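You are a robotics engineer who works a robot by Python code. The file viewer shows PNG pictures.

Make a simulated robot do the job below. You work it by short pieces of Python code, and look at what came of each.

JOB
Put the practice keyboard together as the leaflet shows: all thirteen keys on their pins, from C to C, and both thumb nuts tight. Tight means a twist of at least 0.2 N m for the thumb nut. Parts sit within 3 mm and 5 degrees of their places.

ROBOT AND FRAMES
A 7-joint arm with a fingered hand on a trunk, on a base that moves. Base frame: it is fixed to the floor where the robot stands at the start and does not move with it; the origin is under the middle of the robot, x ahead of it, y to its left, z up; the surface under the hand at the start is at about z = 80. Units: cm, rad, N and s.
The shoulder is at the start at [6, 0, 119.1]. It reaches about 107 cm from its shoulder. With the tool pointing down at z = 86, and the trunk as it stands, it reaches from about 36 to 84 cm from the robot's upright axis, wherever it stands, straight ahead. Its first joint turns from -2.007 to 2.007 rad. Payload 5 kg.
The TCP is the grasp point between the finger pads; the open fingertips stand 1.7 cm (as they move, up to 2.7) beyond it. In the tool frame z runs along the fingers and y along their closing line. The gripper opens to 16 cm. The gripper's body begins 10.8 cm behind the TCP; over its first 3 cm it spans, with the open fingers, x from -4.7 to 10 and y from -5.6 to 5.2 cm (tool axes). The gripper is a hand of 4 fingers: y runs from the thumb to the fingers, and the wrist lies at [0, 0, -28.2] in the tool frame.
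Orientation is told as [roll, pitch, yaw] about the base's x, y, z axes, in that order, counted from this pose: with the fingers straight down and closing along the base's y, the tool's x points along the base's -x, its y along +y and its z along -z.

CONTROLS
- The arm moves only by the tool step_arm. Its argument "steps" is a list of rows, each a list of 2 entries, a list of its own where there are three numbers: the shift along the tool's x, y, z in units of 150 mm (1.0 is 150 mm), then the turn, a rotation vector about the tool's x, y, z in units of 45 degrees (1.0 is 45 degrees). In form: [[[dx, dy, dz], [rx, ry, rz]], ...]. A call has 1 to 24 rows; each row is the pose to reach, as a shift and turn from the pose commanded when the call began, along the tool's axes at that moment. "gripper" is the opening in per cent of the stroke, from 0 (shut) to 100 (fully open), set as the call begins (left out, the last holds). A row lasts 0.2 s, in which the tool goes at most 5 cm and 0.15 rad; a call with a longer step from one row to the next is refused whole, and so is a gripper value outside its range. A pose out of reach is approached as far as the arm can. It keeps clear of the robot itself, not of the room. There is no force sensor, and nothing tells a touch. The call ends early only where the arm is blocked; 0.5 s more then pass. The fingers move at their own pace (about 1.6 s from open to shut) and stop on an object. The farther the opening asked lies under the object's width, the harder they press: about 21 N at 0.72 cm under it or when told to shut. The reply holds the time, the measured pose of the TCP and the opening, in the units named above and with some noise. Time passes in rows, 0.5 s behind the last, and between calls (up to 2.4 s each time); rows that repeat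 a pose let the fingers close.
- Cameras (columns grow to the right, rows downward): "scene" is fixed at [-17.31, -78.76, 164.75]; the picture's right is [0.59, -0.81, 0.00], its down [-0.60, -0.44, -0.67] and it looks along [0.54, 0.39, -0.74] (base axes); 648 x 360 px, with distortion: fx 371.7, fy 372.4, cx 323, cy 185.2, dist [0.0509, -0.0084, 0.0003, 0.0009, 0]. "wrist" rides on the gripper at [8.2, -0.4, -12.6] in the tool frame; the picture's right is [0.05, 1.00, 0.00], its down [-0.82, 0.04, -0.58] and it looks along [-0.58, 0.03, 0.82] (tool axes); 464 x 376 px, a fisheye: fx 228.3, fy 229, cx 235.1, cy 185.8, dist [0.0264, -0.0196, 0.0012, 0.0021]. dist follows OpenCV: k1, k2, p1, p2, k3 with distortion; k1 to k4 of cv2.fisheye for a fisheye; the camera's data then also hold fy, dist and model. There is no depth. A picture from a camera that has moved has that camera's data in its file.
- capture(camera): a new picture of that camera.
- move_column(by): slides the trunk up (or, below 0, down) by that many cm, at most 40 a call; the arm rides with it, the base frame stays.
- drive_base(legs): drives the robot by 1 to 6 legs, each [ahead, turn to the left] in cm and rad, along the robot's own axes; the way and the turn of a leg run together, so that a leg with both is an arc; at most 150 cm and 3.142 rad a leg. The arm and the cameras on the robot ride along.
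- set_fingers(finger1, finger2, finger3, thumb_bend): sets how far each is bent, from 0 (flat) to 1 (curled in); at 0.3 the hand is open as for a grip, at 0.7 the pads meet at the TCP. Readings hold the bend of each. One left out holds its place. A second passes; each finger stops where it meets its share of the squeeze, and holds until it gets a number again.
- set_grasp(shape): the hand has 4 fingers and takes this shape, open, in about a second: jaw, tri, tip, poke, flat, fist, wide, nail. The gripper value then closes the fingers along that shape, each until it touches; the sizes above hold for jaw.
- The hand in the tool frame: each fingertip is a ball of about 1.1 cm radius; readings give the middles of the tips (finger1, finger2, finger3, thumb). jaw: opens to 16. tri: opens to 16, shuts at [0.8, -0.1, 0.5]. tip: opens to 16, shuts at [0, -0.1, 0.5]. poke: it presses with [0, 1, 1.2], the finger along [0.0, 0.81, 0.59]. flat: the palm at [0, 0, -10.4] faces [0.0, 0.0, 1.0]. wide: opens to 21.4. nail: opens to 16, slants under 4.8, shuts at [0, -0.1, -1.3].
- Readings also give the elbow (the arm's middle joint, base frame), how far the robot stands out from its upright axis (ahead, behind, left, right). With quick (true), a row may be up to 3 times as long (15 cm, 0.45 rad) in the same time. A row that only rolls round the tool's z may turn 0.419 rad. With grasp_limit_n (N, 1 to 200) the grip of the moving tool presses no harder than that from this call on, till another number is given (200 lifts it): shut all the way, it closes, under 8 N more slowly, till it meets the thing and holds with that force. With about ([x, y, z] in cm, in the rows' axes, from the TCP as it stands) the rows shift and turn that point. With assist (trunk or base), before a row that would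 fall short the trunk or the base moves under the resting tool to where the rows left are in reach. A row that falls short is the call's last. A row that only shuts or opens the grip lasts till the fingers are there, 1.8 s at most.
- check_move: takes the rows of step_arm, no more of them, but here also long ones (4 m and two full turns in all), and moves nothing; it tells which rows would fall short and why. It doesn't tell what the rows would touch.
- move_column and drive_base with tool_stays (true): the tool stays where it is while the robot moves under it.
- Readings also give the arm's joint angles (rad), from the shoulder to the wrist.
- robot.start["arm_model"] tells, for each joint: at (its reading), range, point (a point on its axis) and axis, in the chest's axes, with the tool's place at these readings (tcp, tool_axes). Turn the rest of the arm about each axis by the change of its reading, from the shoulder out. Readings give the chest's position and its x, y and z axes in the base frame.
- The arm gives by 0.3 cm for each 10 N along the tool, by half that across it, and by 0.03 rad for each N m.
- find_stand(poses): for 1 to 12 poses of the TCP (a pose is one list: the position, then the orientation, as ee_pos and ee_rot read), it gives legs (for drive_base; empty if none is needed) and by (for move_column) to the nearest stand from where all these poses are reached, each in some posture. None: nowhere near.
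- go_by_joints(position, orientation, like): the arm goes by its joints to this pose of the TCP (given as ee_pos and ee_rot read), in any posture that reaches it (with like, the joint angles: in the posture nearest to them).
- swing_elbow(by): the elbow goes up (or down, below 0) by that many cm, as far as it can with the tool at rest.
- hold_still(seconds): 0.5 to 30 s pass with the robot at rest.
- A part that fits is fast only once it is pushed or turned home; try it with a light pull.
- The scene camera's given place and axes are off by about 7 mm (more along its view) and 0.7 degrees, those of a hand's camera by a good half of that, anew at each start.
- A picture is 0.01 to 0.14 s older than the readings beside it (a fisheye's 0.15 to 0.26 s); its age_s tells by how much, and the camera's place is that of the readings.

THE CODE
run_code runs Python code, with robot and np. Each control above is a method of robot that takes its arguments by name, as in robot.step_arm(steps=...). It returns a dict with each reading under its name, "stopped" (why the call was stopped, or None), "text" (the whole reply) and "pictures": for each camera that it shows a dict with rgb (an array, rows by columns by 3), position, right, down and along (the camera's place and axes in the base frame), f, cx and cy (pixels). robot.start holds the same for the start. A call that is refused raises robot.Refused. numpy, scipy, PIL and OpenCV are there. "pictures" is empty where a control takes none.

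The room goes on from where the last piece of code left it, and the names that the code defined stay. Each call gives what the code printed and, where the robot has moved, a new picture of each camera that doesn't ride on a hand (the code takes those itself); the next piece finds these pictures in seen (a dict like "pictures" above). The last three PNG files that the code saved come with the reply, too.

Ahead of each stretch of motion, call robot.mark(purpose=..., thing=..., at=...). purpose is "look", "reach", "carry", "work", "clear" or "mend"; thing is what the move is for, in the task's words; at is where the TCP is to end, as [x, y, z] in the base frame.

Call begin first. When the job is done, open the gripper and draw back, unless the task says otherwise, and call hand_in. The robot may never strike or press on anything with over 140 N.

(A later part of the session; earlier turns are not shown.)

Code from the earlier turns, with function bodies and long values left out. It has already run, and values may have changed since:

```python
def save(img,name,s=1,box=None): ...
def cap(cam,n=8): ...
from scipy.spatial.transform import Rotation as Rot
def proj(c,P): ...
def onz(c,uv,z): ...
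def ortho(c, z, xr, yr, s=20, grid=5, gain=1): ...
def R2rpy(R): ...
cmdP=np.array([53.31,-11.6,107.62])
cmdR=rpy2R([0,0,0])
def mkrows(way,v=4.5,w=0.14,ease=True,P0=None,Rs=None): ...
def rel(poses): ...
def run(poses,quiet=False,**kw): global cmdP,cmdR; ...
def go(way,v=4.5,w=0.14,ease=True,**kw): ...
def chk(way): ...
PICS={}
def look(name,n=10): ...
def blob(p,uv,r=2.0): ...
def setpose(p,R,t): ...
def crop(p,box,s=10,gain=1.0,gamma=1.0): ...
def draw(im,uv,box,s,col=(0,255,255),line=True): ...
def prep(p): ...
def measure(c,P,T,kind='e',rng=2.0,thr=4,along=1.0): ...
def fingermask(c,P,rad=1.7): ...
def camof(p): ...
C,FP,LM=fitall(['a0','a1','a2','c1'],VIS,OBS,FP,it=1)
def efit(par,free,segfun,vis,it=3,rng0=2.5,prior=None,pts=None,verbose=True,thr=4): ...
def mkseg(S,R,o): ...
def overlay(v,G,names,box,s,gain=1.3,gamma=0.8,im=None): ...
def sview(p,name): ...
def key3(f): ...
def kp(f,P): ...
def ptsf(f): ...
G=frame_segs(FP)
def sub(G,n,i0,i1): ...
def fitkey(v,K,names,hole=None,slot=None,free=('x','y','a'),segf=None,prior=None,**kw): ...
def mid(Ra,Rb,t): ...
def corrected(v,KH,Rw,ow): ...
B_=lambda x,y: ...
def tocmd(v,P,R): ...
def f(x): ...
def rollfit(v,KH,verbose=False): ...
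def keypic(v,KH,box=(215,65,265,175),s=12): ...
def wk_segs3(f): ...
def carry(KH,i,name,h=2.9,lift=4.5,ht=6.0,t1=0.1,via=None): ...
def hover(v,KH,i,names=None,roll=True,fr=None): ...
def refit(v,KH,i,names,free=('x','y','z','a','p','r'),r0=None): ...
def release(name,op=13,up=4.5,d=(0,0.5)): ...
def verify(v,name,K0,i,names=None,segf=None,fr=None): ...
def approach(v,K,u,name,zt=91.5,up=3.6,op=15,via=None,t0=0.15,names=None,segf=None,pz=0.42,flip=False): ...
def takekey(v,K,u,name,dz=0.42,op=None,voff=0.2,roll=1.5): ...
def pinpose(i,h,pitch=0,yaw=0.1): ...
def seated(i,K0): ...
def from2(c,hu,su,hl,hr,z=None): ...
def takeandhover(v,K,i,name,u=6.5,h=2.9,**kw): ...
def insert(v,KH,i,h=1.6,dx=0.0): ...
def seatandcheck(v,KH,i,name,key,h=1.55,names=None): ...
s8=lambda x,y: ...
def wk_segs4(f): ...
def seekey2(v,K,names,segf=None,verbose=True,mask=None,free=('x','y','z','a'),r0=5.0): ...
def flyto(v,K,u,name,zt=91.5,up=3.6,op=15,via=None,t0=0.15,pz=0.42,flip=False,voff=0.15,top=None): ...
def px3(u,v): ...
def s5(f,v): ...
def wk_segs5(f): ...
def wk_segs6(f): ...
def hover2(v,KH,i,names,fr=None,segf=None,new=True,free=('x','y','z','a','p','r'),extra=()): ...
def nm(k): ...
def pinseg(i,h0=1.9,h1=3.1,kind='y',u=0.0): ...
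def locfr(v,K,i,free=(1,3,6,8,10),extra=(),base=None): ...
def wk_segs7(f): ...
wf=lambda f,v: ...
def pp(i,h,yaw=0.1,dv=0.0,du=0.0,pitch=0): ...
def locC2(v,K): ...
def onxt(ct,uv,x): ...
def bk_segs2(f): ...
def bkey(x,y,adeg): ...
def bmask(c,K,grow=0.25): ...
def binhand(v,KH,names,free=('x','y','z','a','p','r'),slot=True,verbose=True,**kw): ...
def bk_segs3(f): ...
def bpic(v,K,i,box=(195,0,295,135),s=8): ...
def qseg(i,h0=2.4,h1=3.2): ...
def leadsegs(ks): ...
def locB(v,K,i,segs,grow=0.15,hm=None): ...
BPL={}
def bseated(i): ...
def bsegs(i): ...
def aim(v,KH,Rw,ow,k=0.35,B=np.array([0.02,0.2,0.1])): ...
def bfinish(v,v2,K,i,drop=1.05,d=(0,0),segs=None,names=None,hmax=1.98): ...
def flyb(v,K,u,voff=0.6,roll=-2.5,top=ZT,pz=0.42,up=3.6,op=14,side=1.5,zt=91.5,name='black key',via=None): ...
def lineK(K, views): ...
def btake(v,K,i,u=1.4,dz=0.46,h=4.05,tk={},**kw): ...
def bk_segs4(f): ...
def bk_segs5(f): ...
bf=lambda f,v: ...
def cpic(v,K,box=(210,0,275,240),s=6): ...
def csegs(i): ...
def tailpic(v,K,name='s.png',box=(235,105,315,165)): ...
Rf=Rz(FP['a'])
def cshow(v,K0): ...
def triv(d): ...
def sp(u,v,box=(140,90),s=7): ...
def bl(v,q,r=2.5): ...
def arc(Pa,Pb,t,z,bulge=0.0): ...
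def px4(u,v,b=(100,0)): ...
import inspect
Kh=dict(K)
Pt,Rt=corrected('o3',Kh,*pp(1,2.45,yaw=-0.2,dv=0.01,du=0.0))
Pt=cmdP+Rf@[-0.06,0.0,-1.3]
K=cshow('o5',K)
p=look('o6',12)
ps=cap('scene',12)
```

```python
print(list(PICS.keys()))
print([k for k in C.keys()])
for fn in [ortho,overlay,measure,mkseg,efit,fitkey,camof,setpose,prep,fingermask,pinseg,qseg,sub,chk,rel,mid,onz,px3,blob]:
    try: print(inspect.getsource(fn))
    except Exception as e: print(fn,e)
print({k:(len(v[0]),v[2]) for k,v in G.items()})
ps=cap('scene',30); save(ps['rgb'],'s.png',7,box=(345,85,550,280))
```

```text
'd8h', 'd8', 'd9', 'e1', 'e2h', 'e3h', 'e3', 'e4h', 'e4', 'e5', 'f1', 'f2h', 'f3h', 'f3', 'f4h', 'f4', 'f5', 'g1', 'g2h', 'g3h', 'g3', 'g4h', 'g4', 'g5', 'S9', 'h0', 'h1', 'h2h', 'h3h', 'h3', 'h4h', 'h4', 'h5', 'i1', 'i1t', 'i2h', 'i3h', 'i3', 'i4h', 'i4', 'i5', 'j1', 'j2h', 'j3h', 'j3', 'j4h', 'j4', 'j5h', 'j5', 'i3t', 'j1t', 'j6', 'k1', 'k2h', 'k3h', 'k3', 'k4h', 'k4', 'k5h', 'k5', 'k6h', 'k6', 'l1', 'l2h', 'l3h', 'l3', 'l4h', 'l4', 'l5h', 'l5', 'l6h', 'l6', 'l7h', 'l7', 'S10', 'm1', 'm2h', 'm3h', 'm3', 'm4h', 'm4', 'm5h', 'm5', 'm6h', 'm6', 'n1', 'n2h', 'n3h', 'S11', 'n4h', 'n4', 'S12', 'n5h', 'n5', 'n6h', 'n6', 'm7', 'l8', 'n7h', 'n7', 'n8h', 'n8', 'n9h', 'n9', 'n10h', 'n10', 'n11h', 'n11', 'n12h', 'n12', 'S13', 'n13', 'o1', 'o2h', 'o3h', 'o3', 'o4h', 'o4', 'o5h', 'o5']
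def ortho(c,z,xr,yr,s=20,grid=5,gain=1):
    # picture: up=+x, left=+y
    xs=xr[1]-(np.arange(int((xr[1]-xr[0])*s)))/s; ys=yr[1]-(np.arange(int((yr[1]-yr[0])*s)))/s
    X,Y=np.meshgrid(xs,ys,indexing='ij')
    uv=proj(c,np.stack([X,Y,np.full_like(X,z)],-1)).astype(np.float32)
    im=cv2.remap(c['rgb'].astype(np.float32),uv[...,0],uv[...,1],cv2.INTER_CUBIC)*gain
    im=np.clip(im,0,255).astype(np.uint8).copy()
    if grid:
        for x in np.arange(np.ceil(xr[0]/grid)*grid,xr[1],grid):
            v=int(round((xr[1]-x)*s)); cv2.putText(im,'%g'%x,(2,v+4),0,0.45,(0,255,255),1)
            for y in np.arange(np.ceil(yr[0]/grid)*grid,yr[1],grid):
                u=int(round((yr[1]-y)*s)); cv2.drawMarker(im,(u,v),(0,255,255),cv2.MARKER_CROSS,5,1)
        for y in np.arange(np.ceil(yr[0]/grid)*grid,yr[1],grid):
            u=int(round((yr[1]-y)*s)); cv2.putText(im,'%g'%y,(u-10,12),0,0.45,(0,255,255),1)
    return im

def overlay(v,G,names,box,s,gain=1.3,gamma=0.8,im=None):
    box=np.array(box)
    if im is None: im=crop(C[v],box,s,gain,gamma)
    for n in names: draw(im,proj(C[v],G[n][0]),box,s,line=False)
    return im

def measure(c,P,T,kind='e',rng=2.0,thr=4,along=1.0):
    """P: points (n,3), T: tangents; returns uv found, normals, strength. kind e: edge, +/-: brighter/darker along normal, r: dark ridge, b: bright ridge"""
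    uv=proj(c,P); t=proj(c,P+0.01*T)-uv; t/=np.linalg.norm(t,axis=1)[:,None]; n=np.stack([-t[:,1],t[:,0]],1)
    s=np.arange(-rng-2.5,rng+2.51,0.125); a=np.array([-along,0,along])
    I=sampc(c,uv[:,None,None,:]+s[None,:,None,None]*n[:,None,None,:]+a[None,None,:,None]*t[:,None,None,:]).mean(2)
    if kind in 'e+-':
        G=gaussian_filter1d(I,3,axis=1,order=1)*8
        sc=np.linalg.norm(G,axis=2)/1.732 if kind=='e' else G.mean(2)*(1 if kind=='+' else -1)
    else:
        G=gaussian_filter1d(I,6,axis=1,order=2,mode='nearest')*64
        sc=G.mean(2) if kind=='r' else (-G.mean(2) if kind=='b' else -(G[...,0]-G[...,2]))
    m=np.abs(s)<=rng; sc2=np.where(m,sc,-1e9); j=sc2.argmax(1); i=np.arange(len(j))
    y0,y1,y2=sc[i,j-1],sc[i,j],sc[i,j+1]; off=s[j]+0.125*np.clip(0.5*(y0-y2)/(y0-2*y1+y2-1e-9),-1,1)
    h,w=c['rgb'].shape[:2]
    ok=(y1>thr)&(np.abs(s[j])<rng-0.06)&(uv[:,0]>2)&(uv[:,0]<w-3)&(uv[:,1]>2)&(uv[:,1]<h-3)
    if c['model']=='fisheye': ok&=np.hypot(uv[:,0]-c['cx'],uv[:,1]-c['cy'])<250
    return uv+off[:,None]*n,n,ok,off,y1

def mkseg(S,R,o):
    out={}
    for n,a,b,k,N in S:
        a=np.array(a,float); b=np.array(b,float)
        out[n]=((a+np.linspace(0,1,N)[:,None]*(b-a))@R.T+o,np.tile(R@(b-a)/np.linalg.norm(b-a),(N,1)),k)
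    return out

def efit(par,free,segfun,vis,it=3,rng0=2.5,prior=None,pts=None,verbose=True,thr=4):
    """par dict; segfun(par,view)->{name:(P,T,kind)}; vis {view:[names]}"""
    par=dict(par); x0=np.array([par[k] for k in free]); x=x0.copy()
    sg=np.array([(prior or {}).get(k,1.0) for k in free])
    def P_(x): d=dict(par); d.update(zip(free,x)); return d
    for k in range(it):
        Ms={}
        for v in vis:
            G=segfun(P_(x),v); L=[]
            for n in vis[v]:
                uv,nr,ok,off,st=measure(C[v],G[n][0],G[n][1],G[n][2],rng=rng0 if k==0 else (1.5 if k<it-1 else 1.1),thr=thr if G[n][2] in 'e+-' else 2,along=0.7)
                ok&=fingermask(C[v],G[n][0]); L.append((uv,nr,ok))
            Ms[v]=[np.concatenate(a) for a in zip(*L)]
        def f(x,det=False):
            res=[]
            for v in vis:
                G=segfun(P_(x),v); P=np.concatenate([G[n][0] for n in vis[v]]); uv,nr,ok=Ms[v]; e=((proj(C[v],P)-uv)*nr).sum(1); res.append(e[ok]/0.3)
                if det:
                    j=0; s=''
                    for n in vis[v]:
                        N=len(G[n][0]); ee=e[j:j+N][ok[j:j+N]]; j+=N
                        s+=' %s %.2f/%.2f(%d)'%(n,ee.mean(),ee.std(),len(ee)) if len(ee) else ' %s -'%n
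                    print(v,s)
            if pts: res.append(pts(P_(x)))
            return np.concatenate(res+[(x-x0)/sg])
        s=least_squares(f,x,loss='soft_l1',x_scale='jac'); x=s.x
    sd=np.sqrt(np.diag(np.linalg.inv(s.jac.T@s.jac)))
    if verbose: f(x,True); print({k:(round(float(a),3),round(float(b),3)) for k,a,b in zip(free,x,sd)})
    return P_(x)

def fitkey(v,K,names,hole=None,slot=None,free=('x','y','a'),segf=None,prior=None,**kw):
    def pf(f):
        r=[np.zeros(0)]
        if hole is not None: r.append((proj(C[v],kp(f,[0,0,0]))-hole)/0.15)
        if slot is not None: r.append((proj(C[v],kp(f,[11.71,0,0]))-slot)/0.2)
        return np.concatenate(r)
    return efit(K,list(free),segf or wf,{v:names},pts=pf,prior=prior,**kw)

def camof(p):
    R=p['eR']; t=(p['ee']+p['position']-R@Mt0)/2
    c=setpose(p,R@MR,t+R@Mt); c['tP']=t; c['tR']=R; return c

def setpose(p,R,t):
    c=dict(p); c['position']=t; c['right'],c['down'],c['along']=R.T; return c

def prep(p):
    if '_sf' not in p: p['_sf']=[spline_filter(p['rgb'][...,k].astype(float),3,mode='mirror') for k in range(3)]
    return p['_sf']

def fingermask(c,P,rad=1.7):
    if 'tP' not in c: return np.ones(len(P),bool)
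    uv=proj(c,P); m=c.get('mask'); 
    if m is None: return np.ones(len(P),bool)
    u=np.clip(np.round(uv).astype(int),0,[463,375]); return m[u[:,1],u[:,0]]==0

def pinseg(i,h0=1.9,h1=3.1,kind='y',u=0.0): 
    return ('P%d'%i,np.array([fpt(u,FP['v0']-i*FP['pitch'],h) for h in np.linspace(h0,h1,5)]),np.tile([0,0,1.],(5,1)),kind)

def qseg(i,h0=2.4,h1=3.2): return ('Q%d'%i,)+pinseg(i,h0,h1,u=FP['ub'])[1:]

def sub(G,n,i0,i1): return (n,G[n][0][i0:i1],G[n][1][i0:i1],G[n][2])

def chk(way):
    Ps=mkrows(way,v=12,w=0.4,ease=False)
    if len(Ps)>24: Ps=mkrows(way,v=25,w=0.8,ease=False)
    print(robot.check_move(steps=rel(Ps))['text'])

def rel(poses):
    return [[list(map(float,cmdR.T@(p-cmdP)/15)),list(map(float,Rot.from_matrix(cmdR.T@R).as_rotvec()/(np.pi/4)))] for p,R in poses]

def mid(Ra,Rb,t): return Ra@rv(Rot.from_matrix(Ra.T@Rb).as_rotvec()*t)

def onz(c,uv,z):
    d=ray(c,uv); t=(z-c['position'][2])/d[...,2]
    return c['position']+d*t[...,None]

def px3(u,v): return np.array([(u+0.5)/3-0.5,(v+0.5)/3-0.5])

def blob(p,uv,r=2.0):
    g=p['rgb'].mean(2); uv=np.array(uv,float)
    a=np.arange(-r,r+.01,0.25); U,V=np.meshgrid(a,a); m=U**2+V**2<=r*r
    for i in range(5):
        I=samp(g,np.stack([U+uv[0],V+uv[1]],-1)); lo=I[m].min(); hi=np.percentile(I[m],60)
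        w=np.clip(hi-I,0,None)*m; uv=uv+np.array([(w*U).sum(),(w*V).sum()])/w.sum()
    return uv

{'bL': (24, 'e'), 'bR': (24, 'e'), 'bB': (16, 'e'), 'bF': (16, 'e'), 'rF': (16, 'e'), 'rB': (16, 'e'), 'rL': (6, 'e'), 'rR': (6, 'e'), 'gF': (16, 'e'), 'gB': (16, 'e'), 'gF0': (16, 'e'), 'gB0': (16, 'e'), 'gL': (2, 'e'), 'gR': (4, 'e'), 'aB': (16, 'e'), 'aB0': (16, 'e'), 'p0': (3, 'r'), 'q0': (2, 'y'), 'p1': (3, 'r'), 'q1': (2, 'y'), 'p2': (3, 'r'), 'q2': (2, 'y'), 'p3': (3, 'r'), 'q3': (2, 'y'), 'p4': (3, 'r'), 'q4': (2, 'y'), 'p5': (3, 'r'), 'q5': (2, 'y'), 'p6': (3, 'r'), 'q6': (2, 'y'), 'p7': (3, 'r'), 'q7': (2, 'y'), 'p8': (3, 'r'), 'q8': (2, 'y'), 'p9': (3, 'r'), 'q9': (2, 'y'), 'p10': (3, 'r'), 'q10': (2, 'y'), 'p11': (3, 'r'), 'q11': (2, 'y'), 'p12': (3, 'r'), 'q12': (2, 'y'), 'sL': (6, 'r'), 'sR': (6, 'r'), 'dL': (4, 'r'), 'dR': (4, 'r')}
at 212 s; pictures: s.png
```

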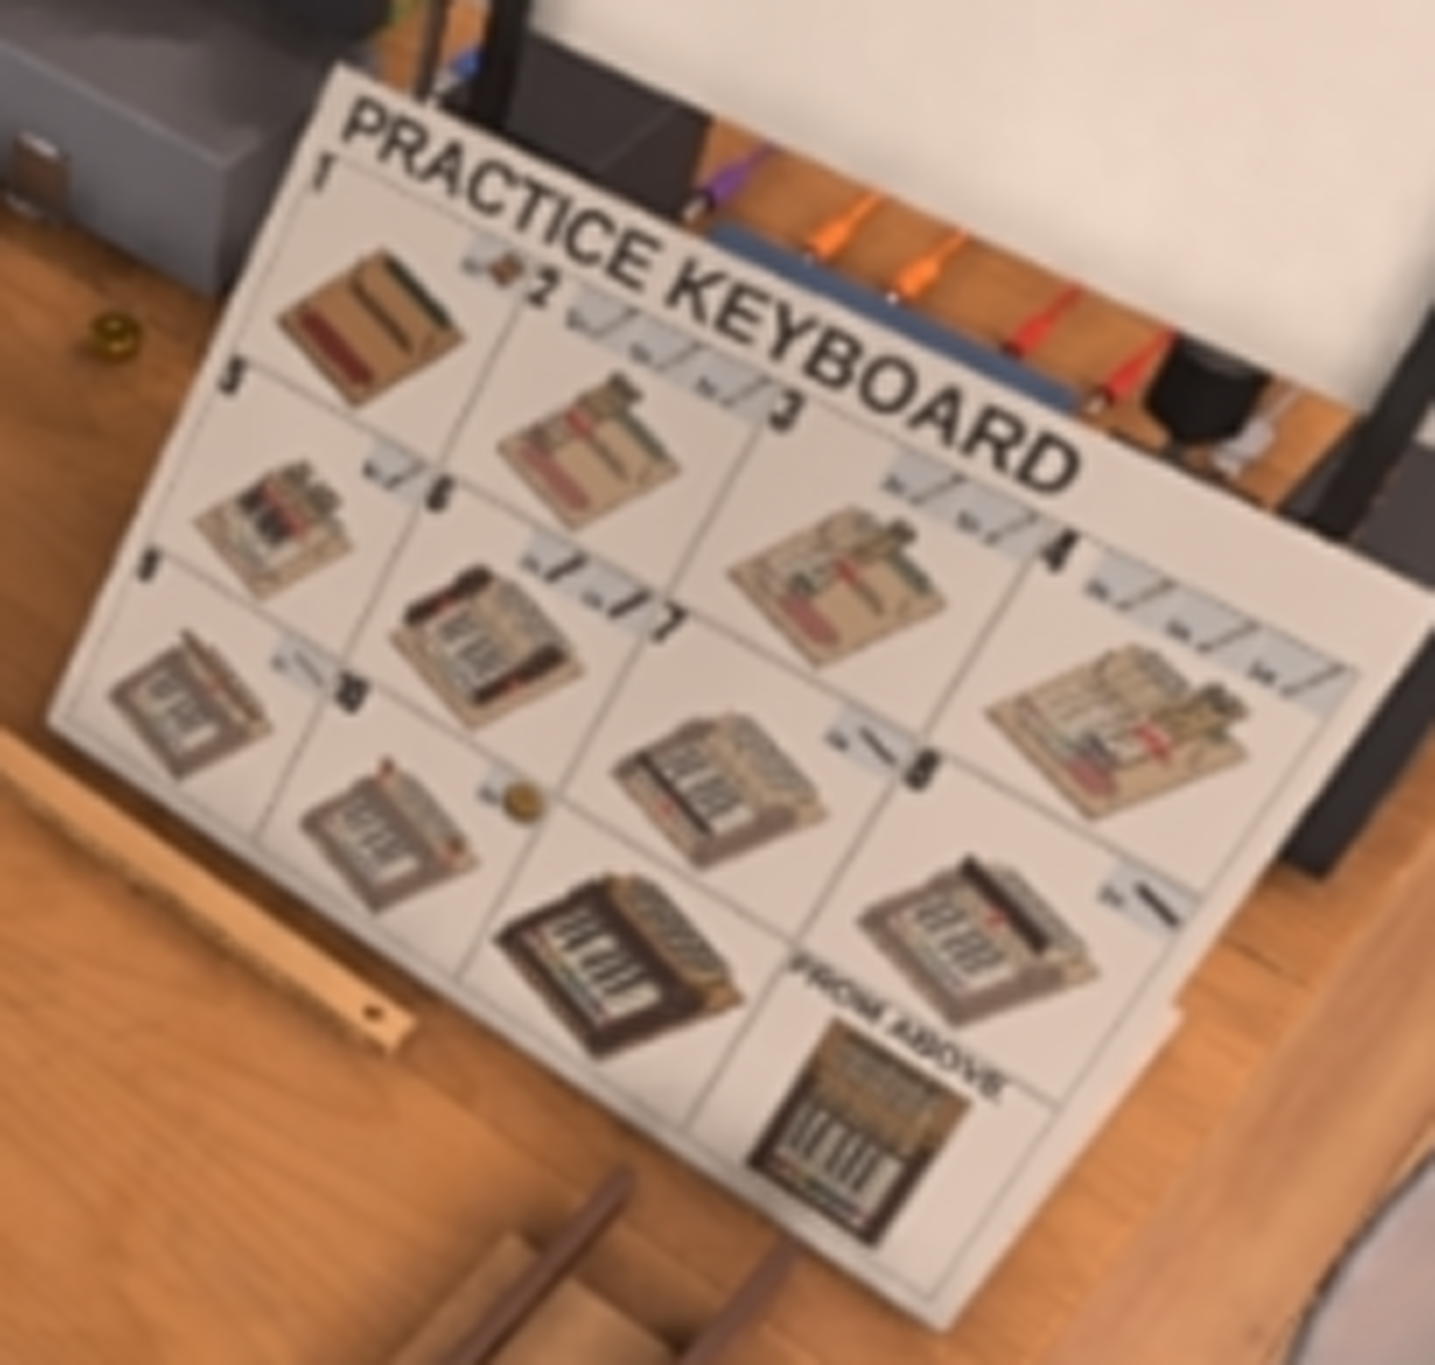

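```python
for v in ['n1','n2','n3','k1','m1','o1','o2','o6','h1','n13','m7']:
    p=PICS[v]; print(v,np.round(p['cP'],1),np.round(np.degrees(R2rpy(p['cR'])),1),v in C, np.round(C[v]['tP']-p['cP'],2) if v in C else '')
save(PICS['n1']['rgb'],'a.png',3); save(PICS['n3']['rgb'],'b.png',3)
ps=cap('scene',30); save(ps['rgb'],'s.png',9,box=(250,20,400,145))
```

```text
n1 [ 67.  -25.5  86.4] [ -1.   0. -99.] True [-0.   -0.1  -0.02]
n2 [ 67.2 -25.2  83.1] [ -1.3  -0.1 -98.5] False 
n3 [ 66.8 -25.2  88.6] [ -1.3   2.2 -98.6] False 
k1 [ 59.5 -36.1  85.6] [  2.   0. 171.] True [0.04 0.12 0.21]
m1 [78.2 19.4 85.6] [  2.5   0.  -98.8] True [-0.1  0.1 -0. ]
o1 [31.4 24.5 86.4] [-3.   0.  82.1] True [0.16 0.17 0.23]
o2 [30.9 24.4 82.8] [-3.1 -0.1 82.1] False 
o6 [37.3 -9.3 92. ] [   2.6    1.5 -179.9] False 
h1 [47.5 28.9 85.6] [ -0.5   0.  -99.1] True [-0.12  0.12  0.08]
n13 [ 38.2 -11.6  91.9] [   3.6   -2.6 -178.7] True [ 0.11  0.37 -0.01]
m7 [ 46.7 -15.9  91.3] [   4.1   -0.  -179.3] True [ 0.15  0.38 -0.01]
at 212 s; pictures: a.png, b.png, s.png
```

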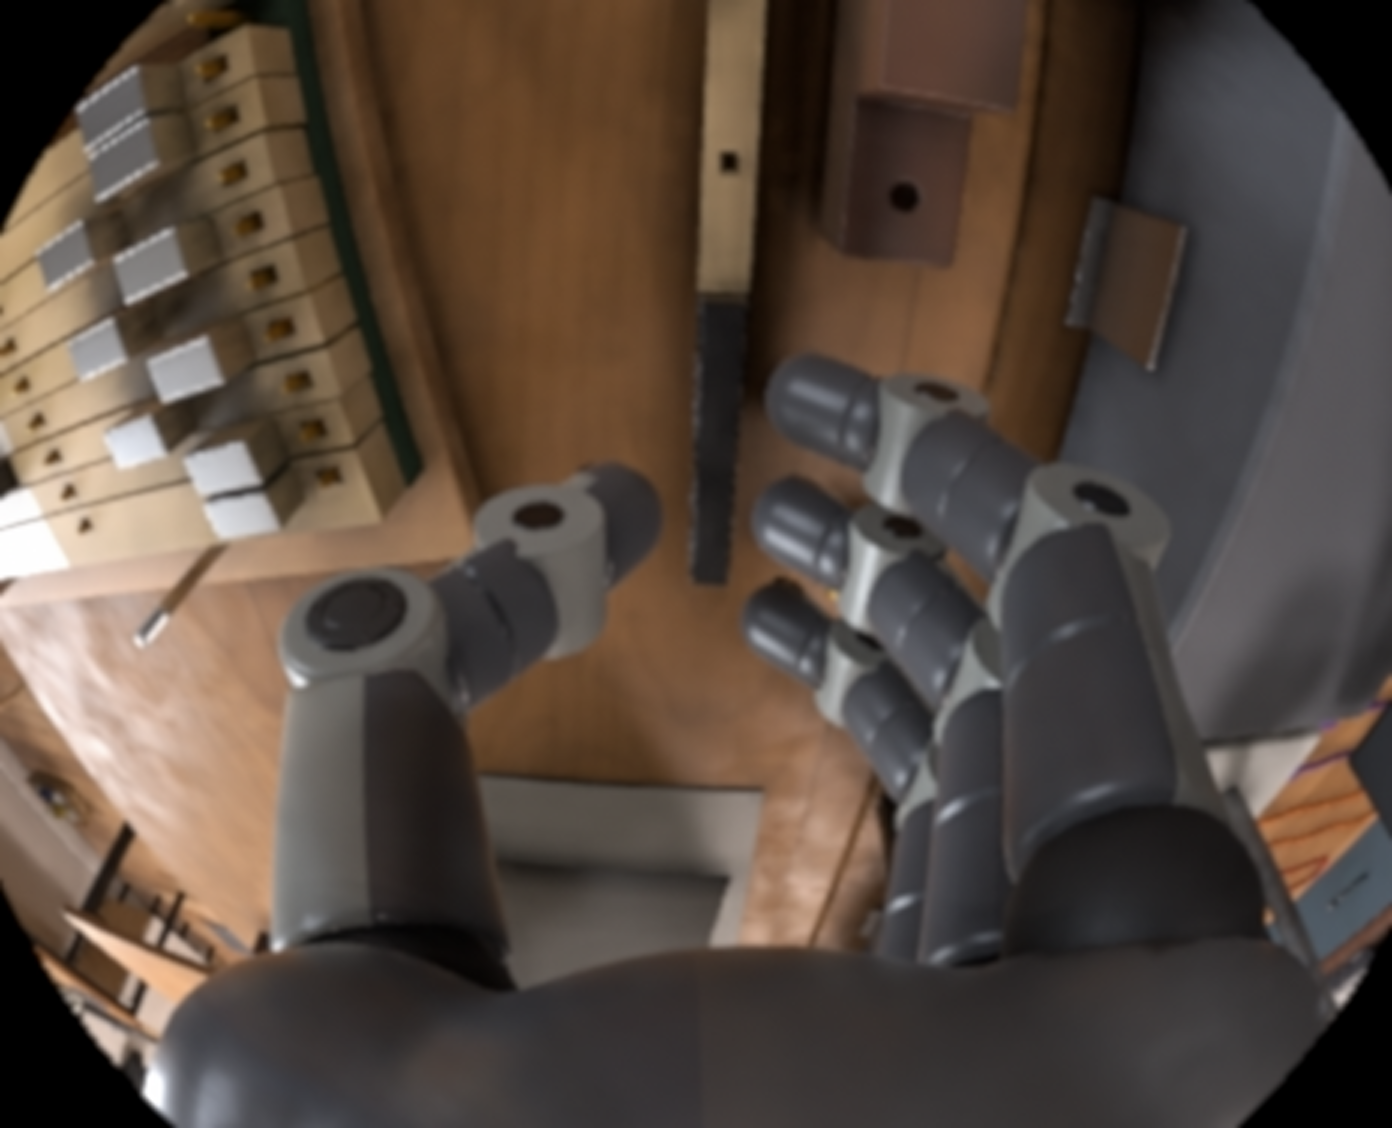

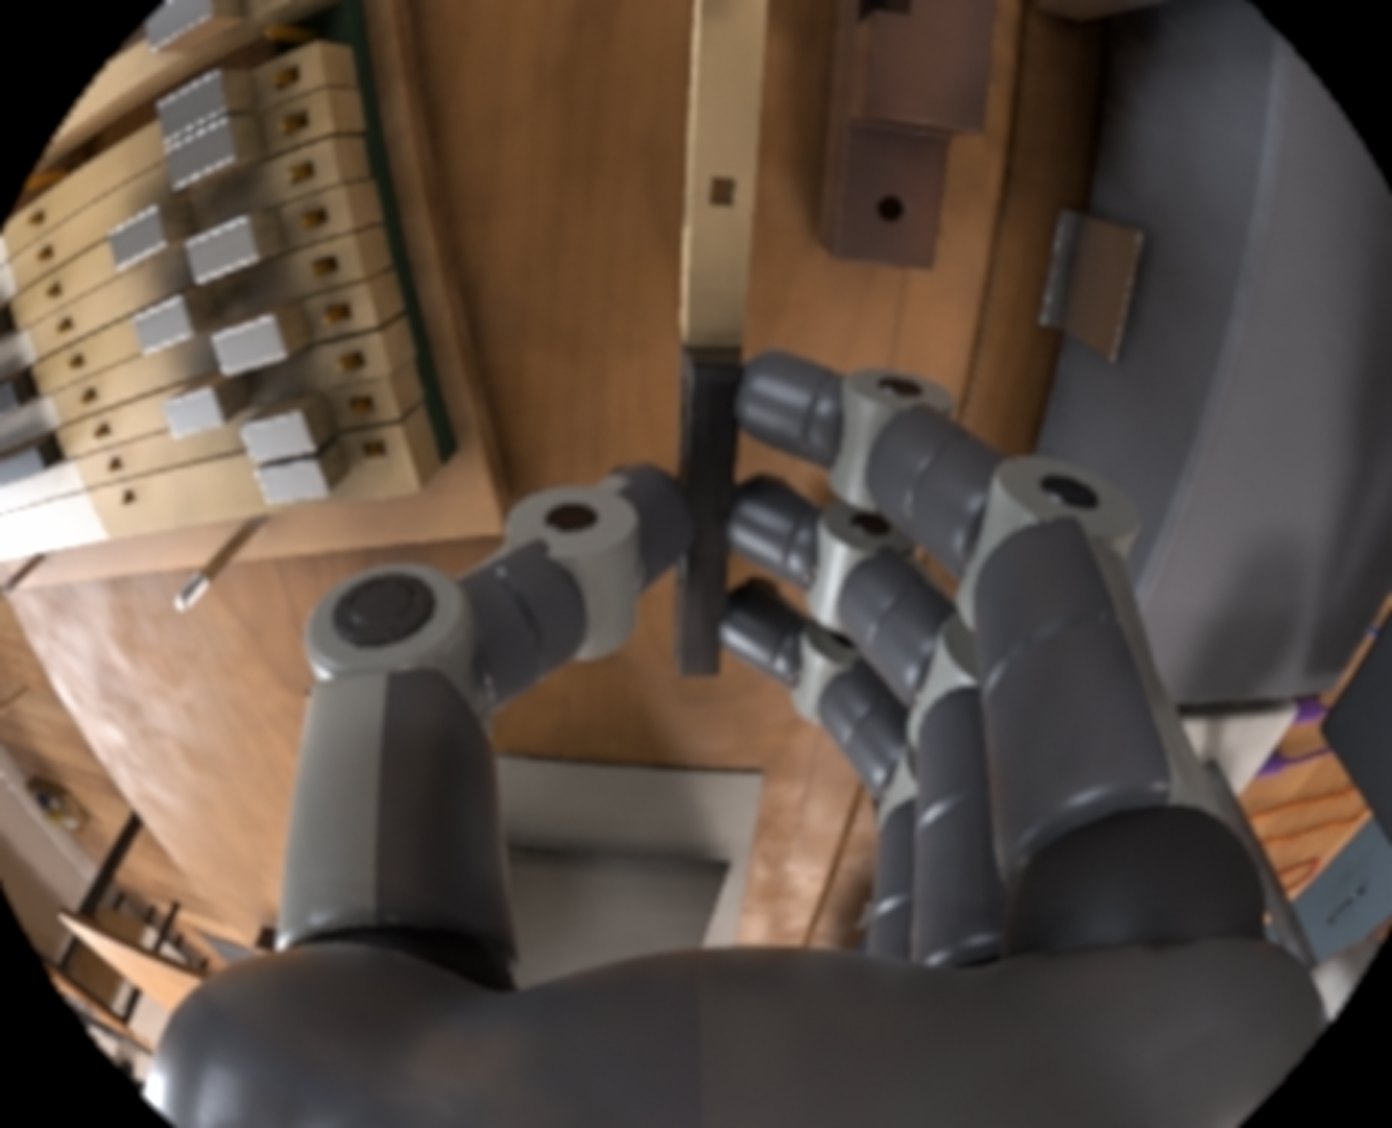

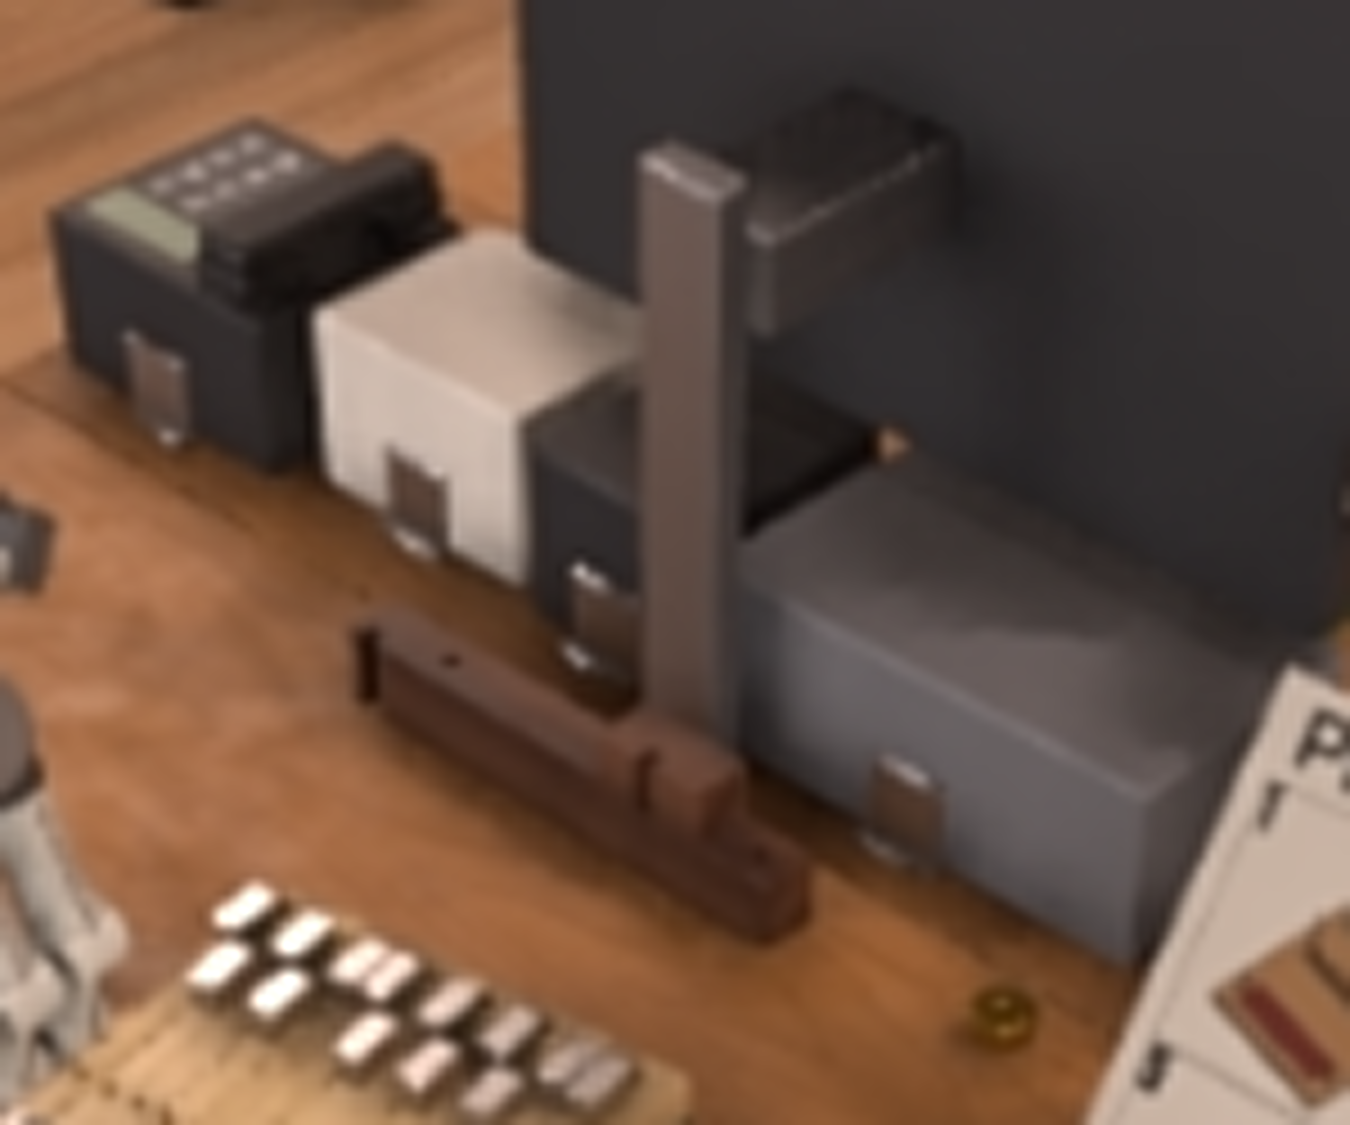

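```python
X=np.array([[78,-10.7,80],[78,-10.7,90],[78,-10.7,104]])
for v,p in PICS.items():
    if 'cP' not in p: continue
    c=C.get(v) or camof(p)
    uv=proj(c,X); ok=(np.hypot(uv[:,0]-235,uv[:,1]-186)<255)&(uv[:,0]>0)&(uv[:,0]<464)&(uv[:,1]>0)&(uv[:,1]<315)&(((X-c['position'])@c['along'])>0)
    if ok.any(): print(v,np.round(p['cP'],1),np.round(np.degrees(R2rpy(p['cR'])),0),ok,np.round(uv[ok]).tolist(),v in C)
```

```text
a0 [ 53.3 -11.6 107.6] [0. 0. 0.] [ True  True  True] [[233.0, 202.0], [233.0, 234.0], [233.0, 300.0]] True
a1 [ 52. -14. 101.] [  0.   0. -90.] [ True  True False] [[388.0, 103.0], [425.0, 125.0]] True
c1 [ 63.4 -31.2  86.5] [ 0.  0. 82.] [ True False False] [[153.0, 271.0]] True
c2 [ 63.8 -31.4  81.7] [ 3.  0. 82.] [ True False False] [[150.0, 300.0]] True
c3 [ 63.3 -31.1  85.6] [ 3.  0. 82.] [ True False False] [[149.0, 278.0]] True
c4 [ 65.3 -27.   86. ] [ 3.  0. 91.] [ True False False] [[133.0, 253.0]] False
c5 [64.6 -8.3 82. ] [ 3.  0. 85.] [ True False False] [[67.0, 152.0]] True
c5b [64.6 -8.3 82. ] [ 3.  0. 85.] [ True False False] [[64.0, 148.0]] False
c6 [65.3 -2.  82. ] [-4.  0. 84.] [ True False False] [[66.0, 73.0]] False
e1 [53.1 26.6 85.6] [ -1.   0. -95.] [ True False False] [[354.0, 307.0]] True
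f1 [66.3 26.2 85.6] [  -0.    0. -116.] [ True False False] [[364.0, 290.0]] True
f2 [66.4 26.2 82.1] [  -2.    0. -117.] [ True False False] [[373.0, 308.0]] False
h0 [47.5 28.9 85.6] [ -0.   0. -99.] [ True False False] [[386.0, 299.0]] True
h1 [47.5 28.9 85.6] [ -0.   0. -99.] [ True False False] [[386.0, 299.0]] True
h2 [47.3 28.9 82.1] [ -1.  -0. -99.] [ True False False] [[392.0, 313.0]] False
i1 [73.4 19.  85.6] [ -0.   0. -98.] [ True False False] [[276.0, 299.0]] True
m1 [78.2 19.4 85.6] [  2.   0. -99.] [ True False False] [[250.0, 302.0]] True
at 212 s; pictures: none, as the robot has not moved
```

```python
save(crop(PICS['a0'],(130,130,340,330),6,1.4,0.8),'a.png'); save(crop(PICS['a1'],(290,20,464,250),6,1.4,0.8),'b.png'); save(crop(PICS['c5'],(0,20,240,330),4,1.4,0.8),'c.png')
```

```text
at 212 s; pictures: a.png, b.png, c.png
```

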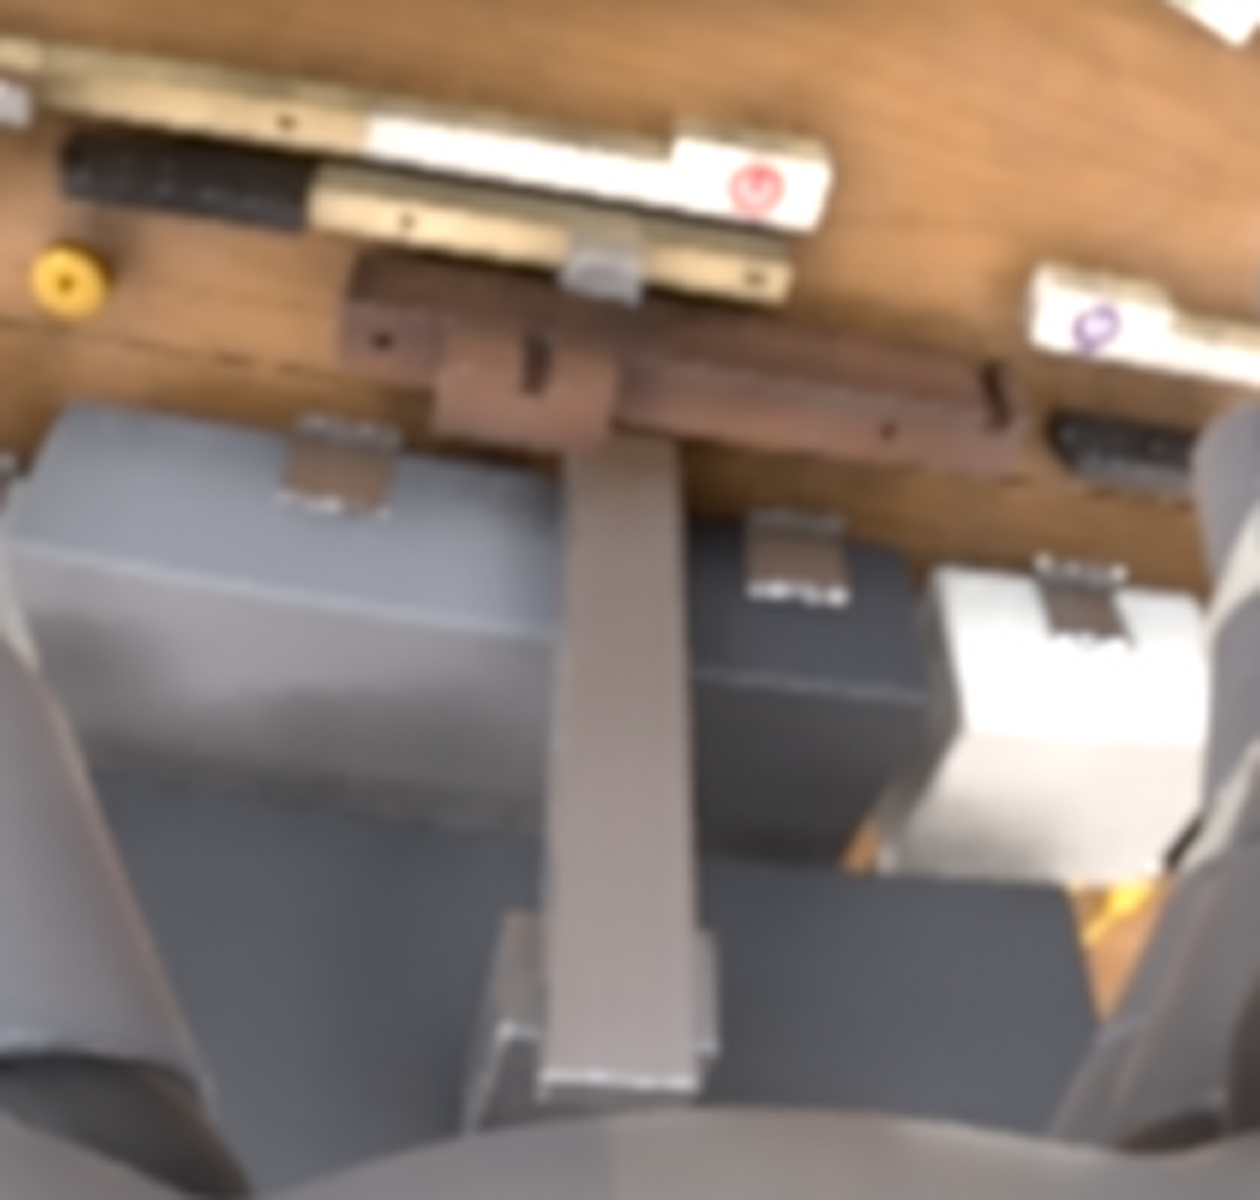

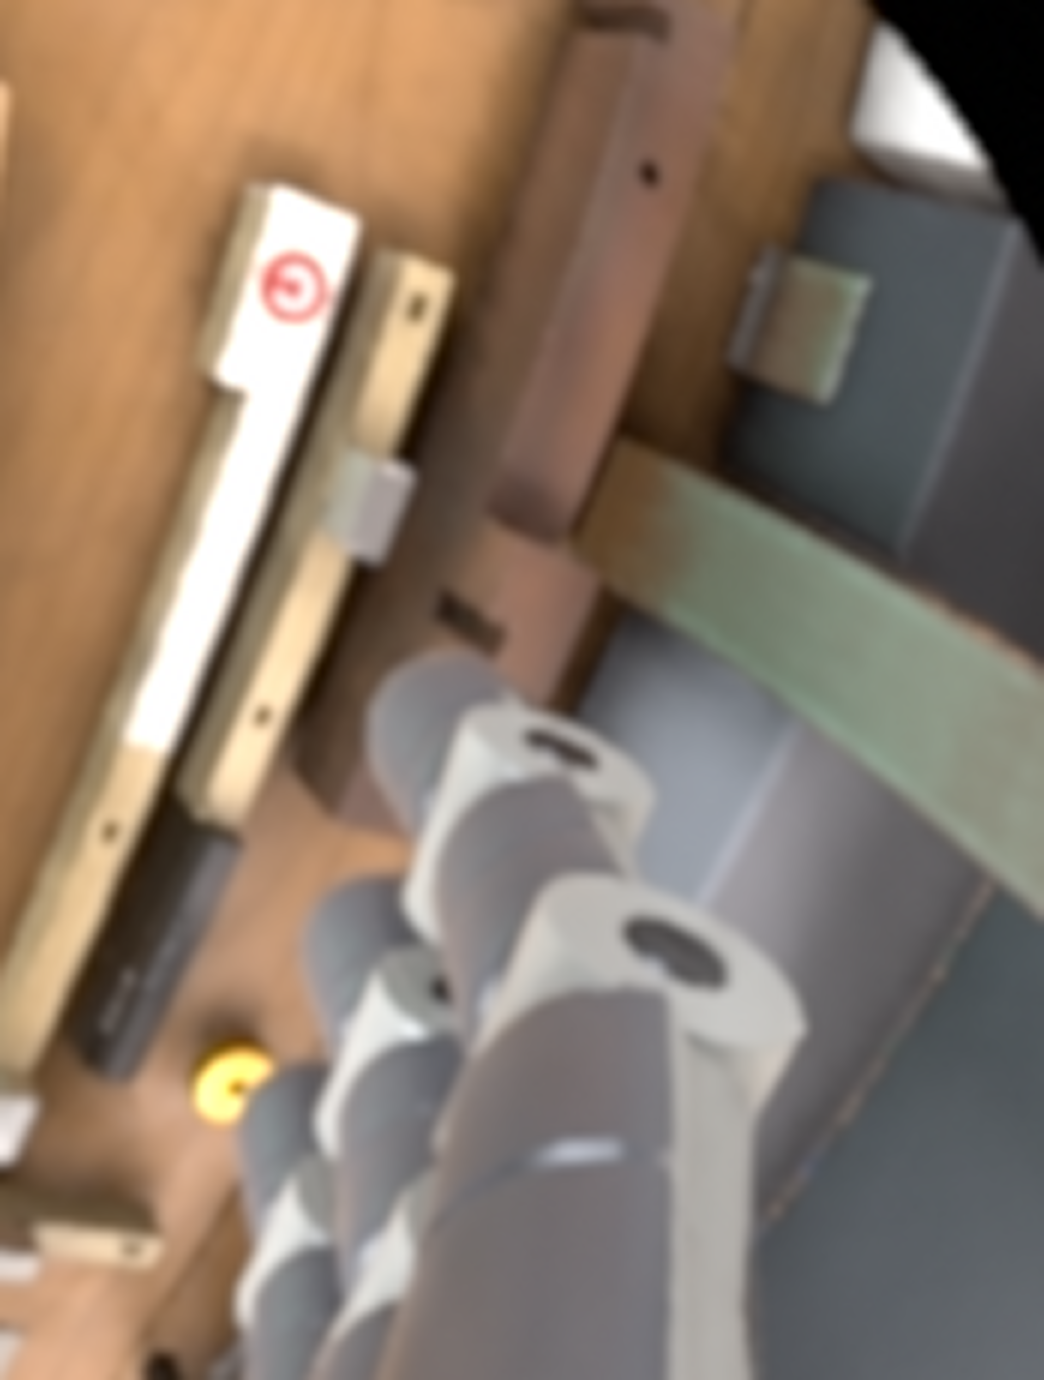

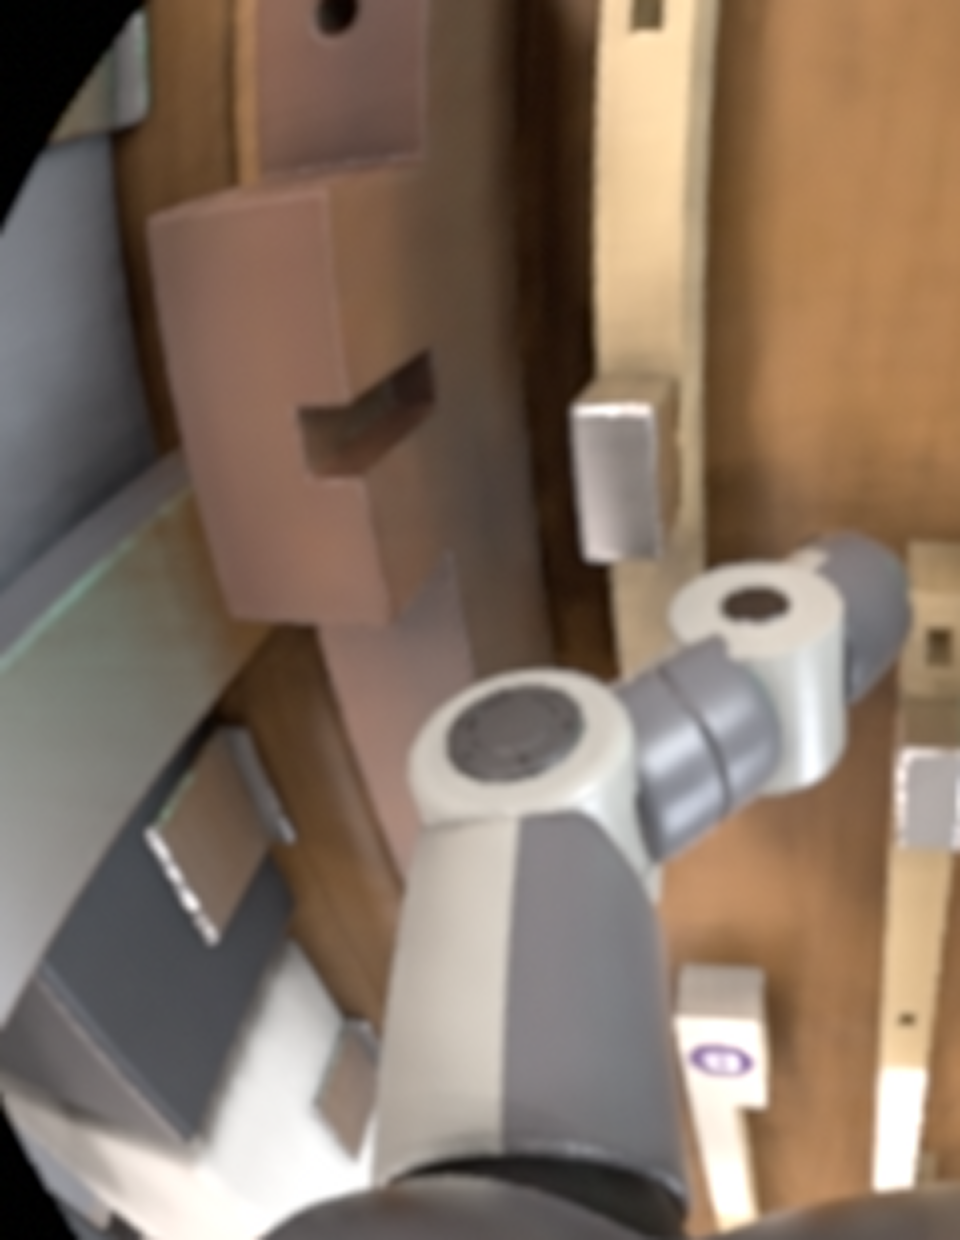

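```python
for v in ['n2','n3','o2','o6','c6']:
    if v not in C: prep(PICS[v]); C[v]=camof(PICS[v])
CH=dict(w=2.7,ub=1.8,hl=3.3,u1=-2.3,u2=-7.8,ht=5.75,s0=-4.75,s1=-5.6,sd=0.7,hf=3.9,uf=-22.5,f0=-21.4,f1=-22.1,fd=0.7,ud=-17.64,sb=3.3,fb=0.5,p=0,r=0)
W2=dict(CH,x=34.46,y=12.54,z=79.74,a=np.radians(-99.85),s=1); W1=dict(CH,x=72.1,y=-19.1,z=79.74,a=np.radians(-98.1),s=-1)
def chseg(f,v=None):
    R,o=key3(f); s=f['s']; I=s*f['w']/2; O=-I; g=0.3; Is=I-s*f['sd']; If=I-s*f['fd']; gs=s*g
    S=[('lI',[f['ub']-g,I,f['hl']],[f['u1']+g,I,f['hl']],5),('lO',[f['ub']-g,O,f['hl']],[f['u1']+g,O,f['hl']],5),('lB',[f['ub'],I-gs,f['hl']],[f['ub'],O+gs,f['hl']],4),
       ('tB',[f['u1'],I-gs,f['ht']],[f['u1'],O+gs,f['ht']],4),('tB0',[f['u1'],I-gs,f['hl']],[f['u1'],O+gs,f['hl']],4),('tF',[f['u2'],I-gs,f['ht']],[f['u2'],O+gs,f['ht']],4),('tF0',[f['u2'],I-gs,f['hf']],[f['u2'],O+gs,f['hf']],4),
       ('tO',[f['u1']-g,O,f['ht']],[f['u2']+g,O,f['ht']],7),('tI1',[f['u1']-g,I,f['ht']],[f['s0']+g,I,f['ht']],4),('tI2',[f['s1']-g,I,f['ht']],[f['u2']+g,I,f['ht']],3),
       ('s0',[f['s0'],I-gs*.7,f['ht']],[f['s0'],Is+gs*.7,f['ht']],2),('s1',[f['s1'],I-gs*.7,f['ht']],[f['s1'],Is+gs*.7,f['ht']],2),('sD',[f['s0']-.25,Is,f['ht']],[f['s1']+.25,Is,f['ht']],2),
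       ('v0',[f['s0'],I,f['ht']-g],[f['s0'],I,f['sb']+g],3),('v1',[f['s1'],I,f['ht']-g],[f['s1'],I,f['sb']+g],3),('sB',[f['s0']-.25,I,f['sb']],[f['s1']+.25,I,f['sb']],2),
       ('fF',[f['uf'],I-gs,f['hf']],[f['uf'],O+gs,f['hf']],4),('bB',[f['ub'],I-gs,0],[f['ub'],O+gs,0],4),('bF',[f['uf'],I-gs,0],[f['uf'],O+gs,0],4),
       ('vBI',[f['ub'],I,g],[f['ub'],I,f['hl']-g],4),('vBO',[f['ub'],O,g],[f['ub'],O,f['hl']-g],4),('vFI',[f['uf'],I,g],[f['uf'],I,f['hf']-g],4),('vFO',[f['uf'],O,g],[f['uf'],O,f['hf']-g],4),
       ('v1I',[f['u1'],I,f['hl']+g],[f['u1'],I,f['ht']-g],3),('v1O',[f['u1'],O,f['hl']+g],[f['u1'],O,f['ht']-g],3),('v2I',[f['u2'],I,f['hf']+g],[f['u2'],I,f['ht']-g],3),('v2O',[f['u2'],O,f['hf']+g],[f['u2'],O,f['ht']-g],3),
       ('f0',[f['f0'],I-gs*.7,f['hf']],[f['f0'],If+gs*.7,f['hf']],2),('f1',[f['f1'],I-gs*.7,f['hf']],[f['f1'],If+gs*.7,f['hf']],2),('fD',[f['f0']-.2,If,f['hf']],[f['f1']+.2,If,f['hf']],2),
       ('w0',[f['f0'],I,f['hf']-g],[f['f0'],I,f['fb']+g],4),('w1',[f['f1'],I,f['hf']-g],[f['f1'],I,f['fb']+g],4)]
    ub=[f['u2']-0.5,-12.5,-17,f['f0']+g]
    for k in range(3): S+=[('fI%d'%k,[ub[k],I,f['hf']],[ub[k+1],I,f['hf']],5),('fO%d'%k,[ub[k],O,f['hf']],[ub[k+1],O,f['hf']],5)]
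    ub=[f['ub']-g,-3,-8,-12.5,-17,f['uf']+g]
    for k in range(5): S+=[('bI%d'%k,[ub[k],I,0],[ub[k+1],I,0],5),('bO%d'%k,[ub[k],O,0],[ub[k+1],O,0],5)]
    return mkseg([(n,a,b,'e',N) for n,a,b,N in S],R,o)
def chwire(f):
    s=f['s']; I=s*f['w']/2; O=-I; Is=I-s*f['sd']; If=I-s*f['fd']; L=[]
    prof=[(f['ub'],0),(f['ub'],f['hl']),(f['u1'],f['hl']),(f['u1'],f['ht']),(f['u2'],f['ht']),(f['u2'],f['hf']),(f['uf'],f['hf']),(f['uf'],0),(f['ub'],0)]
    for vv in (I,O): L.append([[u,vv,h] for u,h in prof])
    for u,h in prof[:-1]: L.append([[u,I,h],[u,O,h]])
    L.append([[f['s0'],I,f['sb']],[f['s0'],I,f['ht']],[f['s0'],Is,f['ht']],[f['s1'],Is,f['ht']],[f['s1'],I,f['ht']],[f['s1'],I,f['sb']],[f['s0'],I,f['sb']]])
    L.append([[f['f0'],I,f['fb']],[f['f0'],I,f['hf']],[f['f0'],If,f['hf']],[f['f1'],If,f['hf']],[f['f1'],I,f['hf']],[f['f1'],I,f['fb']],[f['f0'],I,f['fb']]])
    t=np.linspace(0,2*np.pi,17)
    for u,h in ((0,f['hl']),(f['ud'],f['hf'])): L.append(np.c_[u+0.35*np.cos(t),0.35*np.sin(t),np.full(17,h)])
    out=[]
    for l in L:
        l=np.array(l,float); q=np.concatenate([np.linspace(l[i],l[i+1],max(2,int(np.linalg.norm(l[i+1]-l[i]))+1)) for i in range(len(l)-1)]); out.append(kp(f,q))
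    return out
def wpic(v,wires,s=5,gain=1.4,gamma=0.75,pad=12,box=None,both=True,col=(0,255,255),maxw=1500):
    c=C[v]
    if box is None:
        uv=np.concatenate([proj(c,w) for w in wires]); h,w=c['rgb'].shape[:2]
        box=np.array([max(0,uv[:,0].min()-pad),max(0,uv[:,1].min()-pad),min(w,uv[:,0].max()+pad),min(h,uv[:,1].max()+pad)]).astype(int)
    box=np.array(box); im=crop(c,box,s,gain,gamma); im2=im.copy()
    for w in wires: draw(im,proj(c,w),box,s,col)
    if not both: return im
    return np.hstack([im,im2]) if im.shape[0]>im.shape[1] else np.vstack([im,im2])
save(wpic('o1',chwire(W2)),'a.png'); save(wpic('c5',chwire(W1),4),'b.png'); save(wpic('a0',chwire(W1),9),'c.png')
```

```text
at 212 s; pictures: a.png, b.png, c.png
```

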